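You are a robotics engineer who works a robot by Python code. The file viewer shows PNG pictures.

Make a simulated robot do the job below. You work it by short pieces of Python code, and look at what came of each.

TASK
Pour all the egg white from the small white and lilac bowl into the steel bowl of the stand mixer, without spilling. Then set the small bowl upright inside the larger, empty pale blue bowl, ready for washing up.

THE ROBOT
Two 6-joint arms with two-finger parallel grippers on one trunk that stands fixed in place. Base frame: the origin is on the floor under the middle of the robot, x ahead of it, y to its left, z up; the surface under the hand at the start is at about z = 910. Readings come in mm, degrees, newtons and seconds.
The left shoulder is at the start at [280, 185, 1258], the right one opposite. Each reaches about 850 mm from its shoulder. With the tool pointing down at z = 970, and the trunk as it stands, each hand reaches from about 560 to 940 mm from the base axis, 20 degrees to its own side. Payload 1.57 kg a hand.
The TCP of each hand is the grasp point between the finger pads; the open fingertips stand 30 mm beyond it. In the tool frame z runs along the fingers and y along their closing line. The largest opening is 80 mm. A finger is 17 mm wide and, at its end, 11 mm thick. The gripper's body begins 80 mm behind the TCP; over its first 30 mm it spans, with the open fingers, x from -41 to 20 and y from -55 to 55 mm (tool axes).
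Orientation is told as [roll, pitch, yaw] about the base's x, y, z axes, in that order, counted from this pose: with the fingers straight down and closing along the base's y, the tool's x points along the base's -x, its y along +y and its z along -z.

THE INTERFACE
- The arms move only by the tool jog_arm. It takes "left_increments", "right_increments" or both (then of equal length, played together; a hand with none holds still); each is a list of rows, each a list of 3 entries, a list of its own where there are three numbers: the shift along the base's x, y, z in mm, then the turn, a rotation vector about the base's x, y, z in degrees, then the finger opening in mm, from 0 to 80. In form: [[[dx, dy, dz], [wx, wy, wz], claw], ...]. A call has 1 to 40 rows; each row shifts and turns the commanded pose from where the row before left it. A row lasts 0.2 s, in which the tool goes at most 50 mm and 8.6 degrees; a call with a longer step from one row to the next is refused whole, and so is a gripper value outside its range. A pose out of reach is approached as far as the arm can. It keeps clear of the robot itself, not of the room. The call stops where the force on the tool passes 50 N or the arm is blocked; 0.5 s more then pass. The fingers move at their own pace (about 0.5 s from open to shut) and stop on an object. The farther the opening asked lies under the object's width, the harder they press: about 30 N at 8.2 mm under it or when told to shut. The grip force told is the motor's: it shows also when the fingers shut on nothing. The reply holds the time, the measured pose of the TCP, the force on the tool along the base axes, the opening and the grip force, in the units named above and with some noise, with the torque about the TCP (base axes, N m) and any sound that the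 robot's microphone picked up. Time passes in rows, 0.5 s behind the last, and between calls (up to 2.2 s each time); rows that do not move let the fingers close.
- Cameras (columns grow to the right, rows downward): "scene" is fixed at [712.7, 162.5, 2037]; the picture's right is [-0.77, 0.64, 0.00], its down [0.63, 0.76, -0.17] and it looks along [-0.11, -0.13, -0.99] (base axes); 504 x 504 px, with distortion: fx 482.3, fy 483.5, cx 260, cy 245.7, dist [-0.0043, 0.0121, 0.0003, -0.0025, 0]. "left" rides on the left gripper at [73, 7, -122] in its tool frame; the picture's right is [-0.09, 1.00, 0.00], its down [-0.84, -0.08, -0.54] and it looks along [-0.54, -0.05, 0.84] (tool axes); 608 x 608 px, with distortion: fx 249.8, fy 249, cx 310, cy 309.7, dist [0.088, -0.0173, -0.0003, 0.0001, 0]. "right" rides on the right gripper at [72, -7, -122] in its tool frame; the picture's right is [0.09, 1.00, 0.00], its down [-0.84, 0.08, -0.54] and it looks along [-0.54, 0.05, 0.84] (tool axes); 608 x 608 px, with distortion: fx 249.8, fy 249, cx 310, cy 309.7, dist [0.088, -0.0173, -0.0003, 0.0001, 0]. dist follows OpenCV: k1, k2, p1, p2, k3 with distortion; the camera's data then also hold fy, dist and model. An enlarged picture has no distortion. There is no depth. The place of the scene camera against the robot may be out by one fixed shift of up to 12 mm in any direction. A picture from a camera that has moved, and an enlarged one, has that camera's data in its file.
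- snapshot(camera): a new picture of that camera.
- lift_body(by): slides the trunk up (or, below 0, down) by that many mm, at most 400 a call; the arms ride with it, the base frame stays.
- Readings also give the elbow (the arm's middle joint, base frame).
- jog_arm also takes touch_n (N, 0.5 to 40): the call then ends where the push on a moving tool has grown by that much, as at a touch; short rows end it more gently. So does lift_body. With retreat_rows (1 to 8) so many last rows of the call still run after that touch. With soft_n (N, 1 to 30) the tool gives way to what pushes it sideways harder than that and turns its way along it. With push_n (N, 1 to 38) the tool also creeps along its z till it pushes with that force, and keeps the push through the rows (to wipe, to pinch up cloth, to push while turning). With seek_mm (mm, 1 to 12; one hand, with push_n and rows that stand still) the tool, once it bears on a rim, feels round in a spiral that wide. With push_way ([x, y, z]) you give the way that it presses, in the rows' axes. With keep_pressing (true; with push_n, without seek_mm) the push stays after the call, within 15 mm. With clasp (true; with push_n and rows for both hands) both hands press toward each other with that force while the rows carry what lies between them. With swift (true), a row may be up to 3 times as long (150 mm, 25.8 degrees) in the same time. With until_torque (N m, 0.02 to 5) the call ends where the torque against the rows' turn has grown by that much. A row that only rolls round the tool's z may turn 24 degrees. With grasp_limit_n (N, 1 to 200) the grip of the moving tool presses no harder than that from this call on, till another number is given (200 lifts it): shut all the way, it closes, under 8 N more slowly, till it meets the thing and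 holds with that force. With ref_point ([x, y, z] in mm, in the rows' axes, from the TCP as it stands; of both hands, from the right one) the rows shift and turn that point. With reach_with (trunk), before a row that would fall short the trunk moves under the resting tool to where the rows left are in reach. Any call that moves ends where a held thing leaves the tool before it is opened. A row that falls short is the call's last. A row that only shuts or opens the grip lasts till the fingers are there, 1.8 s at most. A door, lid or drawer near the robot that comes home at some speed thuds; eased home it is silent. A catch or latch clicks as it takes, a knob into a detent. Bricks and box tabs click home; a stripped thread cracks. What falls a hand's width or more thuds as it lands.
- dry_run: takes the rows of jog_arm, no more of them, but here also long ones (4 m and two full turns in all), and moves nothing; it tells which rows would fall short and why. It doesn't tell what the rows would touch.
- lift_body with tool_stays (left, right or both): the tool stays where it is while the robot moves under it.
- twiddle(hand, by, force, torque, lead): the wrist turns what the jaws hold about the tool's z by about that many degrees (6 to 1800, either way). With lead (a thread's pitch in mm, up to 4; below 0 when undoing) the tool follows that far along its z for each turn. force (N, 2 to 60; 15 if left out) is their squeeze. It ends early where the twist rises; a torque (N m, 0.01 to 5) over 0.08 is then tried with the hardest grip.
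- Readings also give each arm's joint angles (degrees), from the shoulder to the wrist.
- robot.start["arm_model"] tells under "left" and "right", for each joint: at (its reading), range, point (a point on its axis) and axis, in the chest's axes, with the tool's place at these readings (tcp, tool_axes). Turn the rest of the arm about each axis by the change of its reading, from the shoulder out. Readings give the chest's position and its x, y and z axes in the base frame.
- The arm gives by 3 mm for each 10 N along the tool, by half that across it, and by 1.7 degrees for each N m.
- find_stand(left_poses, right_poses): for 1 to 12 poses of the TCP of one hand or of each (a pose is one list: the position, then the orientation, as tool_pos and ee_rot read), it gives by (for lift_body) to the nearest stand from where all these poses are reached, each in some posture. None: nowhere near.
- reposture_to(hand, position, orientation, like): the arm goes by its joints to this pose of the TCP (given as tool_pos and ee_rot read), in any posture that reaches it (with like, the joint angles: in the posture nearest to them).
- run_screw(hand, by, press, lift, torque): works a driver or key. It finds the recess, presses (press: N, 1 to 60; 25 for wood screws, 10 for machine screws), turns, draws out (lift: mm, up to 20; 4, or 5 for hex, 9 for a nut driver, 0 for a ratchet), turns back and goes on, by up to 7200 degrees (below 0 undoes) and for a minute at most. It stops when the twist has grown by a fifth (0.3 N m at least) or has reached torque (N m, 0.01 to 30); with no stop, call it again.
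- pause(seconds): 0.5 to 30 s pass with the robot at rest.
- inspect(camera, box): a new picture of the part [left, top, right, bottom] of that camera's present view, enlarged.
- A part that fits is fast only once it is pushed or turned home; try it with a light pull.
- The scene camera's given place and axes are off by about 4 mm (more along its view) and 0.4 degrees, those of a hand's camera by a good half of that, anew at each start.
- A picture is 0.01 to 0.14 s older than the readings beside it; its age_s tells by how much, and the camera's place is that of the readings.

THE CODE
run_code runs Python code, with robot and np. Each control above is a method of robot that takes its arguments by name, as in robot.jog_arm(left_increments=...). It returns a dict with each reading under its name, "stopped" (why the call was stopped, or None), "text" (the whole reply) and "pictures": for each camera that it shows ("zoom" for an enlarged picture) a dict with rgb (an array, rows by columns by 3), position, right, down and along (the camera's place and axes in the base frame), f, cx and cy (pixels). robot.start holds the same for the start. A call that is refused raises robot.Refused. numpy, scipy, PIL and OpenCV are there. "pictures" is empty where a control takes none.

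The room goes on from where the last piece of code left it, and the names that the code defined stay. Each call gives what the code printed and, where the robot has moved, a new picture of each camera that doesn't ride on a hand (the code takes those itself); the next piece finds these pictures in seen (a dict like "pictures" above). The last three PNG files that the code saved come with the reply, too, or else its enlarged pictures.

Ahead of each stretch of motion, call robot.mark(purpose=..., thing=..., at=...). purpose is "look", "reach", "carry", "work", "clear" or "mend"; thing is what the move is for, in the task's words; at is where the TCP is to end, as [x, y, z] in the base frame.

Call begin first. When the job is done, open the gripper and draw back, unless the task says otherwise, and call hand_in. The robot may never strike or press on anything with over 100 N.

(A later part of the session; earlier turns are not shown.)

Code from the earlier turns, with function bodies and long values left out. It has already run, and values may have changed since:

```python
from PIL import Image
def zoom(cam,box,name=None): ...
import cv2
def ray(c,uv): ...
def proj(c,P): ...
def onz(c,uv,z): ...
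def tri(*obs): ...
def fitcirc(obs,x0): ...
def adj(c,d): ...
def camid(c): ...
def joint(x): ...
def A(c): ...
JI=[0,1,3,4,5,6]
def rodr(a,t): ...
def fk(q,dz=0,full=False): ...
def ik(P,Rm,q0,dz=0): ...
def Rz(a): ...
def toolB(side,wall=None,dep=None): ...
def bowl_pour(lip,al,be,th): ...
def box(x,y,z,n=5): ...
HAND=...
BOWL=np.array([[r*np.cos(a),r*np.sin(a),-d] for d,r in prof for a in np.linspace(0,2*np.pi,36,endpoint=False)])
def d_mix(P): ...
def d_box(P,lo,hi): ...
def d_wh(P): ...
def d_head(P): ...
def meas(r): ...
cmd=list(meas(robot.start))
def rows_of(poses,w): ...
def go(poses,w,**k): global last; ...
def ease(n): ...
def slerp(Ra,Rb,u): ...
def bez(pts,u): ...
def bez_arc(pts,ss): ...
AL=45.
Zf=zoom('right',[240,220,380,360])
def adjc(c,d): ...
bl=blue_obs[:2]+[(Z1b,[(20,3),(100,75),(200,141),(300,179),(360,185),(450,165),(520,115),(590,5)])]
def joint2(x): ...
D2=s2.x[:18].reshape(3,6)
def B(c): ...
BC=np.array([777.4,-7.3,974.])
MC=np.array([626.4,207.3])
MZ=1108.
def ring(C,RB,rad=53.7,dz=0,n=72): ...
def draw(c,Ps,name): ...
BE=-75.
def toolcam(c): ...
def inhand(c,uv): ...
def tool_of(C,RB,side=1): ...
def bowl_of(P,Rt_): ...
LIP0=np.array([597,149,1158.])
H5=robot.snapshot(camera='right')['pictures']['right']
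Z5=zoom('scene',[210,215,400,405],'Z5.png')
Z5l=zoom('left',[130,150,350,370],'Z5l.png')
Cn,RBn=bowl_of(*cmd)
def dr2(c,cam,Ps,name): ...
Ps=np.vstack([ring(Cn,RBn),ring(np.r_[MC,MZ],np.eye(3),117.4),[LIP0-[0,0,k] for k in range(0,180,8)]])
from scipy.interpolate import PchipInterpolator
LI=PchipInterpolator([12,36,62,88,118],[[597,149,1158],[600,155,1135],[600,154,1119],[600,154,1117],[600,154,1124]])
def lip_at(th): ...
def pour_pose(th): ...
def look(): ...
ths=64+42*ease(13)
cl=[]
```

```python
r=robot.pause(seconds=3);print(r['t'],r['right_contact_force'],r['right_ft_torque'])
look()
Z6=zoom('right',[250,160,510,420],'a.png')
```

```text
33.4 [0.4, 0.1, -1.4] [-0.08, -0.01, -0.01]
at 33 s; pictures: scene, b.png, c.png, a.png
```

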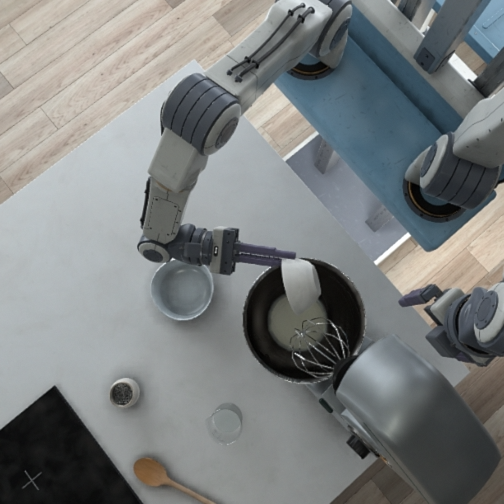

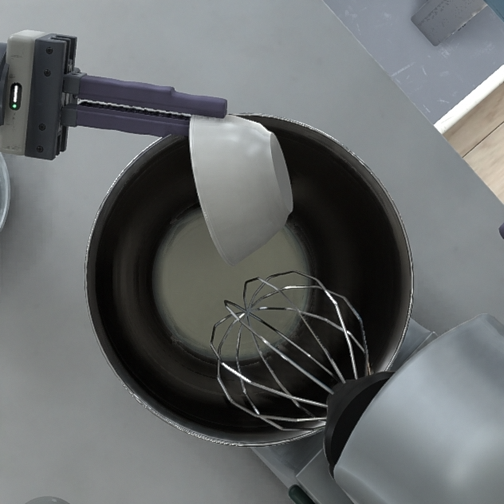

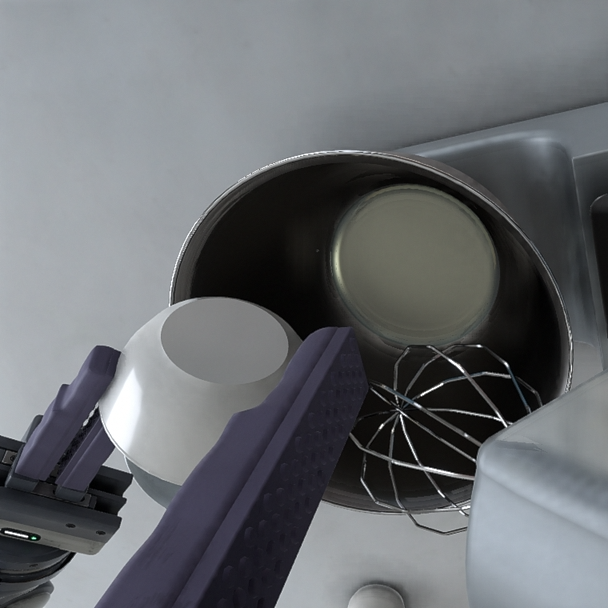

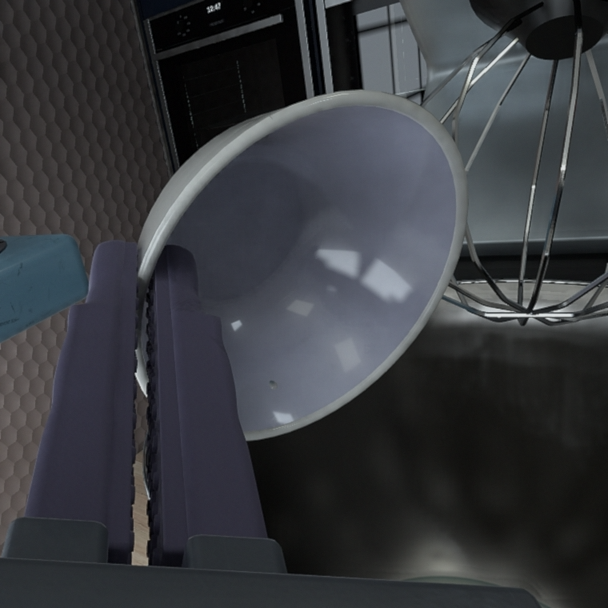

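```python
c=toolcam(Zf)
for x_ in (0,7):
    rs=ray(c,[(115,189),(97,215),(72,293),(36,300),(25,345),(0,392),(480,216),(500,250),(526,331),(564,343),(575,385),(608,455)])
    X=c['position']+rs*((x_-72)/rs[:,:1]);print(x_,[(round(z,0),round(abs(y)-16.8,1)) for _,y,z in X.tolist()])
for c,uv in bl:
    X=onz(B(c),uv,974)[:,:2]-BC[:2];print([(int(np.degrees(np.arctan2(b,a))),round(float(np.hypot(a,b)),1)) for a,b in X])
TILT=6.
RBp=Rz(AL)@rodr(np.array([0,1.,0]),np.radians(TILT))
dA=np.array([np.cos(np.radians(AL)),np.sin(np.radians(AL)),0])
Chov=np.r_[BC[:2],1036]+dA*6
C0,RB0=bowl_of(*cmd)
N=27;tt=np.arange(1,N+1)/N
sm_=lambda u:3*np.clip(u,0,1)**2-2*np.clip(u,0,1)**3
Cp=bez_arc([C0,C0+[60,-110,25],Chov+[-5,-5,185],Chov],0.04*sm_(tt/0.3)+0.96*sm_((tt-0.2)/0.8))
back=[];q=np.array(last['right_joint angles'])[JI]
for Cc,u in zip(Cp,tt):
    RB=slerp(RB0,RBp,sm_(u/0.72));P,Rt=tool_of(Cc,RB);back.append((P,Rt));q,e=ik(P,Rt,q)
    H=HAND@Rt.T+P;Bp=BOWL@RB.T+Cc;rr=ring(Cc,RB);lp=rr[rr[:,2].argmin()]
    print(Cc.round().tolist(),round(np.degrees(np.arccos(RB[2,2]))),round(np.linalg.norm(lp[:2]-MC)),q.round(),np.round([d_mix(H),d_mix(Bp),d_wh(Bp)]))
rw=rows_of(back,0);print(max(np.linalg.norm(a[0]) for a in rw),max(np.linalg.norm(a[1]) for a in rw))
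print(robot.dry_run(right_increments=rw)['text'])
```

```text
0 [(48.0, 13.1), (37.0, 14.4), (11.0, 13.6), (8.0, 17.9), (-4.0, 16.9), (-15.0, 17.5), (50.0, 14.7), (37.0, 16.1), (11.0, 15.8), (8.0, 20.6), (-3.0, 19.8), (-18.0, 20.5)]
7 [(31.0, 10.8), (22.0, 11.9), (-2.0, 11.2), (-5.0, 15.1), (-15.0, 14.2), (-25.0, 14.7), (33.0, 11.1), (22.0, 12.4), (-2.0, 12.0), (-4.0, 16.4), (-14.0, 15.7), (-28.0, 16.3)]
[(-38, 69.6), (-130, 68.9), (141, 68.6), (50, 69.4), (-82, 69.9), (-172, 69.9), (6, 68.6), (96, 69.5)]
[(-75, 67.8), (-46, 67.7), (-6, 66.2), (102, 68.2), (146, 68.1), (178, 68.4), (-124, 66.7), (-99, 66.4)]
[(-84, 68.4), (-74, 69.0), (-62, 69.4), (-47, 69.6), (-37, 69.4), (-20, 68.7), (-5, 68.0), (15, 66.8)]
[613.0, 146.0, 1172.0] 105 60 [-13.  61.  90.  70. 111.  46.] [33. 33. 11.]
[614.0, 145.0, 1172.0] 103 61 [-13.  59.  90.  69. 109.  46.] [37. 33. 12.]
[615.0, 143.0, 1173.0] 99 63 [-13.  58.  91.  67. 107.  46.] [43. 32. 14.]
[616.0, 141.0, 1173.0] 95 66 [-13.  55.  91.  65. 104.  46.] [52. 30. 16.]
[617.0, 139.0, 1173.0] 89 70 [-13.  52.  92.  62. 100.  46.] [63. 29. 18.]
[619.0, 136.0, 1174.0] 82 75 [-13.  48.  93.  59.  96.  46.] [69. 27. 20.]
[622.0, 131.0, 1175.0] 75 84 [-13.  44.  94.  56.  92.  46.] [68. 25. 24.]
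[626.0, 124.0, 1177.0] 68 96 [-14.  40.  96.  52.  87.  46.] [67. 24. 31.]
[632.0, 115.0, 1179.0] 60 107 [-14.  36.  97.  48.  82.  47.] [67. 25. 39.]
[640.0, 104.0, 1182.0] 52 125 [-15.  32.  98.  44.  77.  48.] [68. 25. 50.]
[650.0, 92.0, 1184.0] 44 144 [-15.  29.  99.  39.  73.  49.] [72. 24. 63.]
[662.0, 78.0, 1187.0] 36 165 [-16.  26. 100.  34.  68.  50.] [79. 26. 77.]
[675.0, 64.0, 1188.0] 29 184 [-16.  23. 101.  29.  63.  51.] [88. 34. 92.]
[691.0, 50.0, 1189.0] 22 204 [-17.  22. 102.  25.  59.  51.] [ 95.  43. 107.]
[708.0, 36.0, 1186.0] 16 223 [-17.  21. 103.  20.  54.  52.] [102.  52. 123.]
[725.0, 24.0, 1179.0] 12 238 [-17.  21. 104.  16.  49.  53.] [110.  63. 139.]
[741.0, 14.0, 1168.0] 8 245 [-16.  22. 104.  13.  44.  53.] [117.  72. 154.]
[754.0, 6.0, 1152.0] 7 246 [-16.  24. 105.  11.  40.  53.] [123.  78. 167.]
[764.0, 2.0, 1134.0] 6 243 [-16.  27. 105.  11.  36.  52.] [128.  79. 177.]
[771.0, -1.0, 1115.0] 6 250 [-15.  29. 105.  11.  34.  51.] [132.  82. 186.]
[775.0, -3.0, 1096.0] 6 254 [-15.  32. 105.  12.  31.  50.] [123.  85. 194.]
[778.0, -3.0, 1080.0] 6 256 [-15.  34. 105.  13.  29.  48.] [110.  88. 201.]
[780.0, -3.0, 1065.0] 6 258 [-14.  36. 105.  14.  27.  47.] [ 99.  89. 208.]
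[781.0, -3.0, 1053.0] 6 259 [-14.  38. 105.  15.  26.  46.] [ 90.  89. 214.]
[781.0, -3.0, 1044.0] 6 259 [-14.  39. 105.  16.  25.  46.] [ 84.  89. 218.]
[782.0, -3.0, 1038.0] 6 259 [-14.  40. 105.  16.  24.  45.] [ 80.  89. 221.]
[782.0, -3.0, 1036.0] 6 259 [-14.  40. 105.  16.  24.  45.] [ 79.  89. 222.]
22.03371083307456 8.056595994452698
every row is in reach
at 33 s; pictures: scene
```

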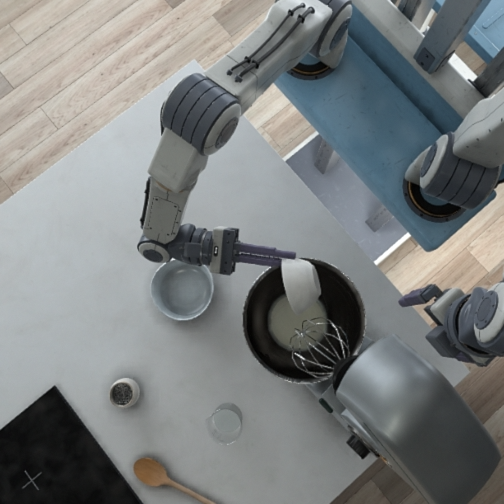

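```python
robot.mark(purpose='carry',thing='small bowl into the pale blue bowl',at=[float(v) for v in tool_of(Chov-[0,0,70],RBp)[0]])
r=go(back,0)
H7=robot.snapshot(camera='right')['pictures']['right']
Z7=zoom('right',[220,120,500,400],'a.png')
Z7s=zoom('scene',[130,236,230,336],'b.png')
Cn,RBn=bowl_of(*cmd)
Ps=np.vstack([ring(Cn,RBn),ring(BC,np.eye(3),68.6)])
dr2(Z7,2,Ps,'a.png');dr2(Z7s,0,Ps,'b.png')
```

```text
stopped None t 39.1 pos [ 743.7  -38.3 1051.8] err [1.1 0.2 0.2] [ 0.3 -0.   0.1]
F [-0.3, 1.0, -0.3] T [-0.05, 0.06, -0.02] w 2.8 grip 30.0 q [-14.5, 40.0, 0.0, 104.5, 16.6, 23.8, 44.6] chest [280.5, 1.4, 1258.3]
right joints allow a turn about the tool's z of: [120.0, -220.0]
at 39 s; pictures: scene, a.png, b.png
```

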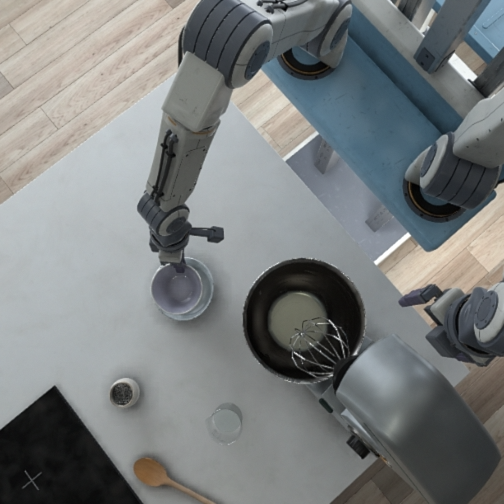

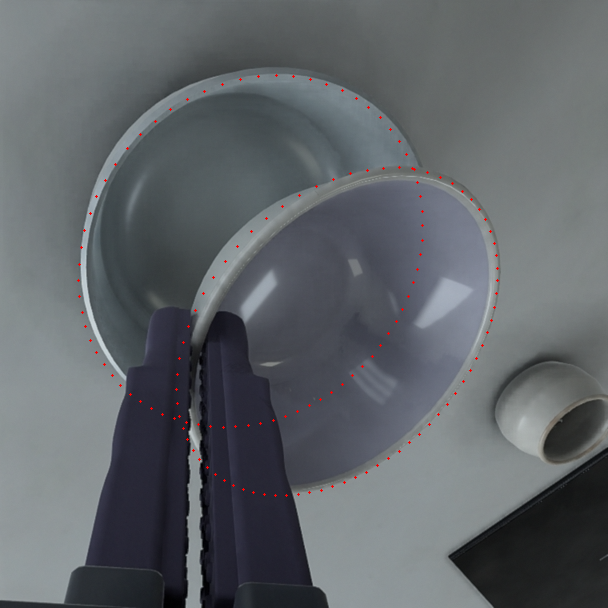

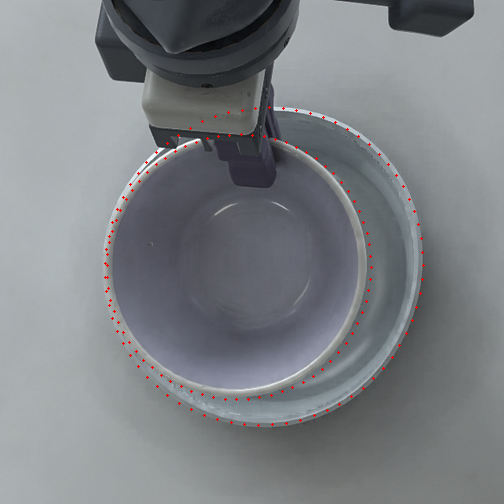

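```python
dzs=np.cumsum([2,4]+[5]*10+[4,3,2,2]+[1.5]*9)
P0=cmd[0].copy();Rp=cmd[1].copy()
r=go([(P0+[0,0,-d]+np.array([-0.5,1.2,0])*min(1,d/30),Rp) for d in dzs],0,touch_n=2.5)
Cn,RBn=bowl_of(*meas(r));print(Cn)
Z8=zoom('right',[220,120,500,400],'a.png')
Z8s=zoom('scene',[130,236,230,336],'b.png')
```

```text
stopped stopped in row 22 (right hand): the force on the tool changed by as much as was asked; the commanded pose now lies on the row's line, as far along as the tool got t 44.4 pos [743.6 -36.2 979.9] err [1.5 1.1 8.8] [ 0.2 -0.1  0.1]
F [-0.1, 0.1, -1.0] T [-0.01, 0.02, 0.0] w 2.8 grip 29.9 q [-14.7, 49.8, 0.0, 103.5, 25.5, 15.5, 35.5] chest [280.4, 1.4, 1258.3]
right joints allow a turn about the tool's z of: [140.0, -210.0]
stopped in row 22 (right hand): the force on the tool changed by as much as was asked; the commanded pose now lies on the row's line, as far along as the tool got
[ 7.82574559e+02 -6.25477560e-01  9.64512616e+02]
at 44 s; pictures: scene, a.png, b.png
```

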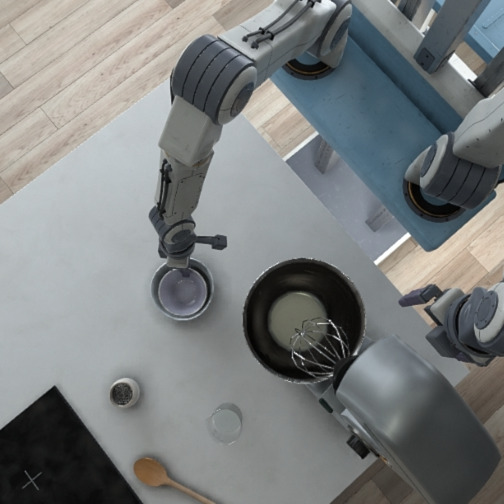

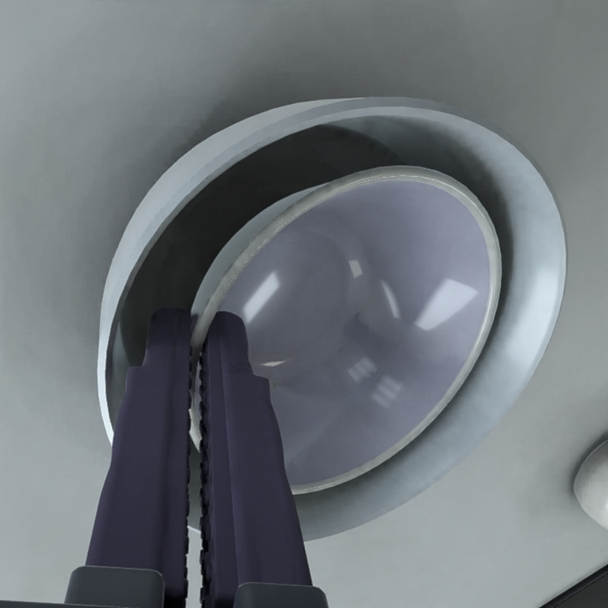

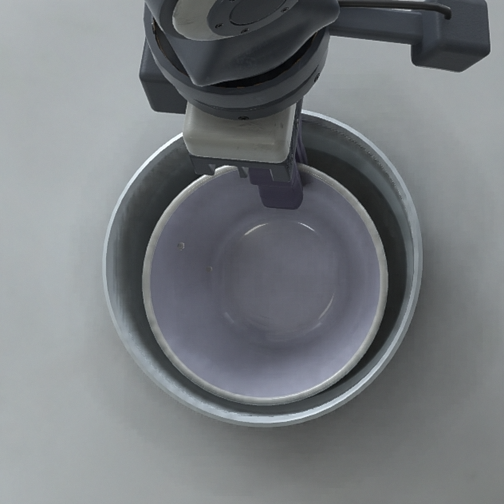

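```python
P0,Rp=cmd[0].copy(),cmd[1].copy()
Pend=P0-Rp[:,2]*70+np.array([-25,-65,90])
robot.mark(purpose='clear',thing='small bowl in the pale blue bowl',at=[float(v) for v in Pend])
Pa=P0+[0,0,-0.8]
out=bez_arc([Pa,Pa-Rp[:,2]*70,Pa-Rp[:,2]*125,Pend],ease(14)**1.25)
r=go([(Pa,Rp)]*4+[(a,Rp) for a in out],[14]*4+[14 if np.linalg.norm(a-Pa)<65 else min(80,14+(np.linalg.norm(a-Pa)-65)*0.7) for a in out])
Z9=zoom('right',[140,60,500,420],'a.png')
Z9s=zoom('scene',[130,236,230,336],'b.png')
Z9m=zoom('scene',[70,180,400,504],'c.png')
```

```text
stopped None t 48.9 pos [ 705.4 -112.5 1138.6] err [-0.5  0.3  0.8] [-0.1 -0.1 -0.1]
F [0.1, -0.1, -0.1] T [0.03, -0.03, 0.01] w 77.4 grip 0.0 q [-5.2, 23.2, 0.0, 114.0, 15.8, 32.4, 37.4] chest [280.4, 1.4, 1258.3]
right joints allow a turn about the tool's z of: [130.0, -210.0]
at 49 s; pictures: scene, a.png, b.png, c.png
```

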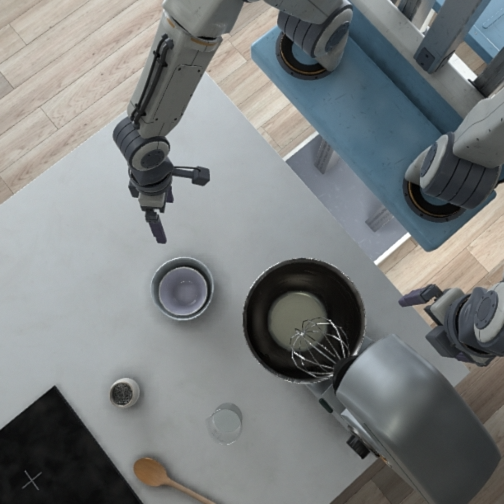

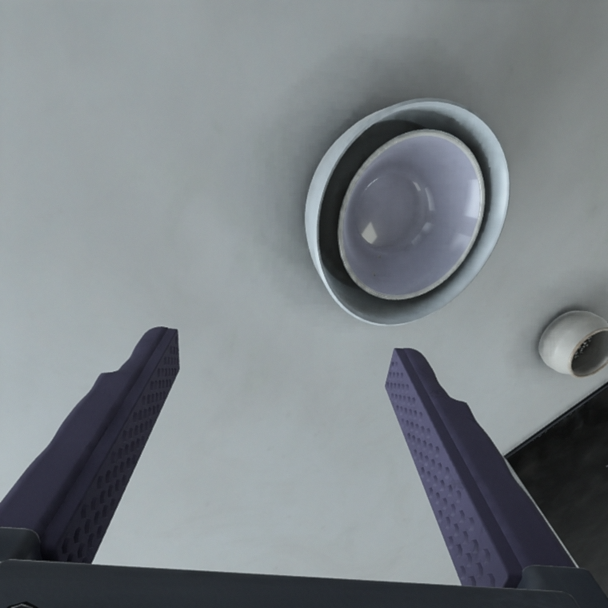

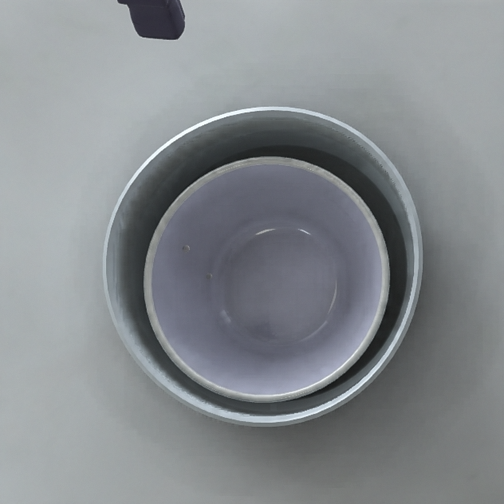

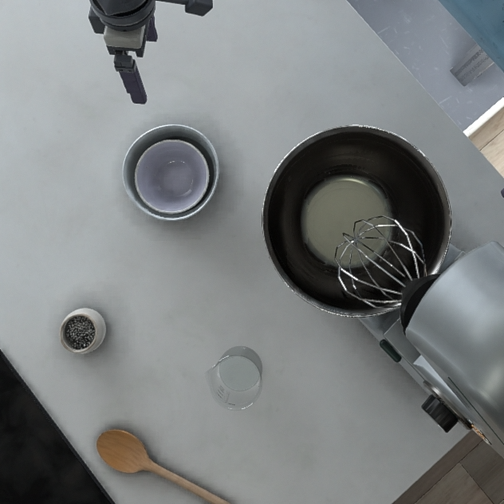

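Request:
hand_in()

```text
Handed in.
```

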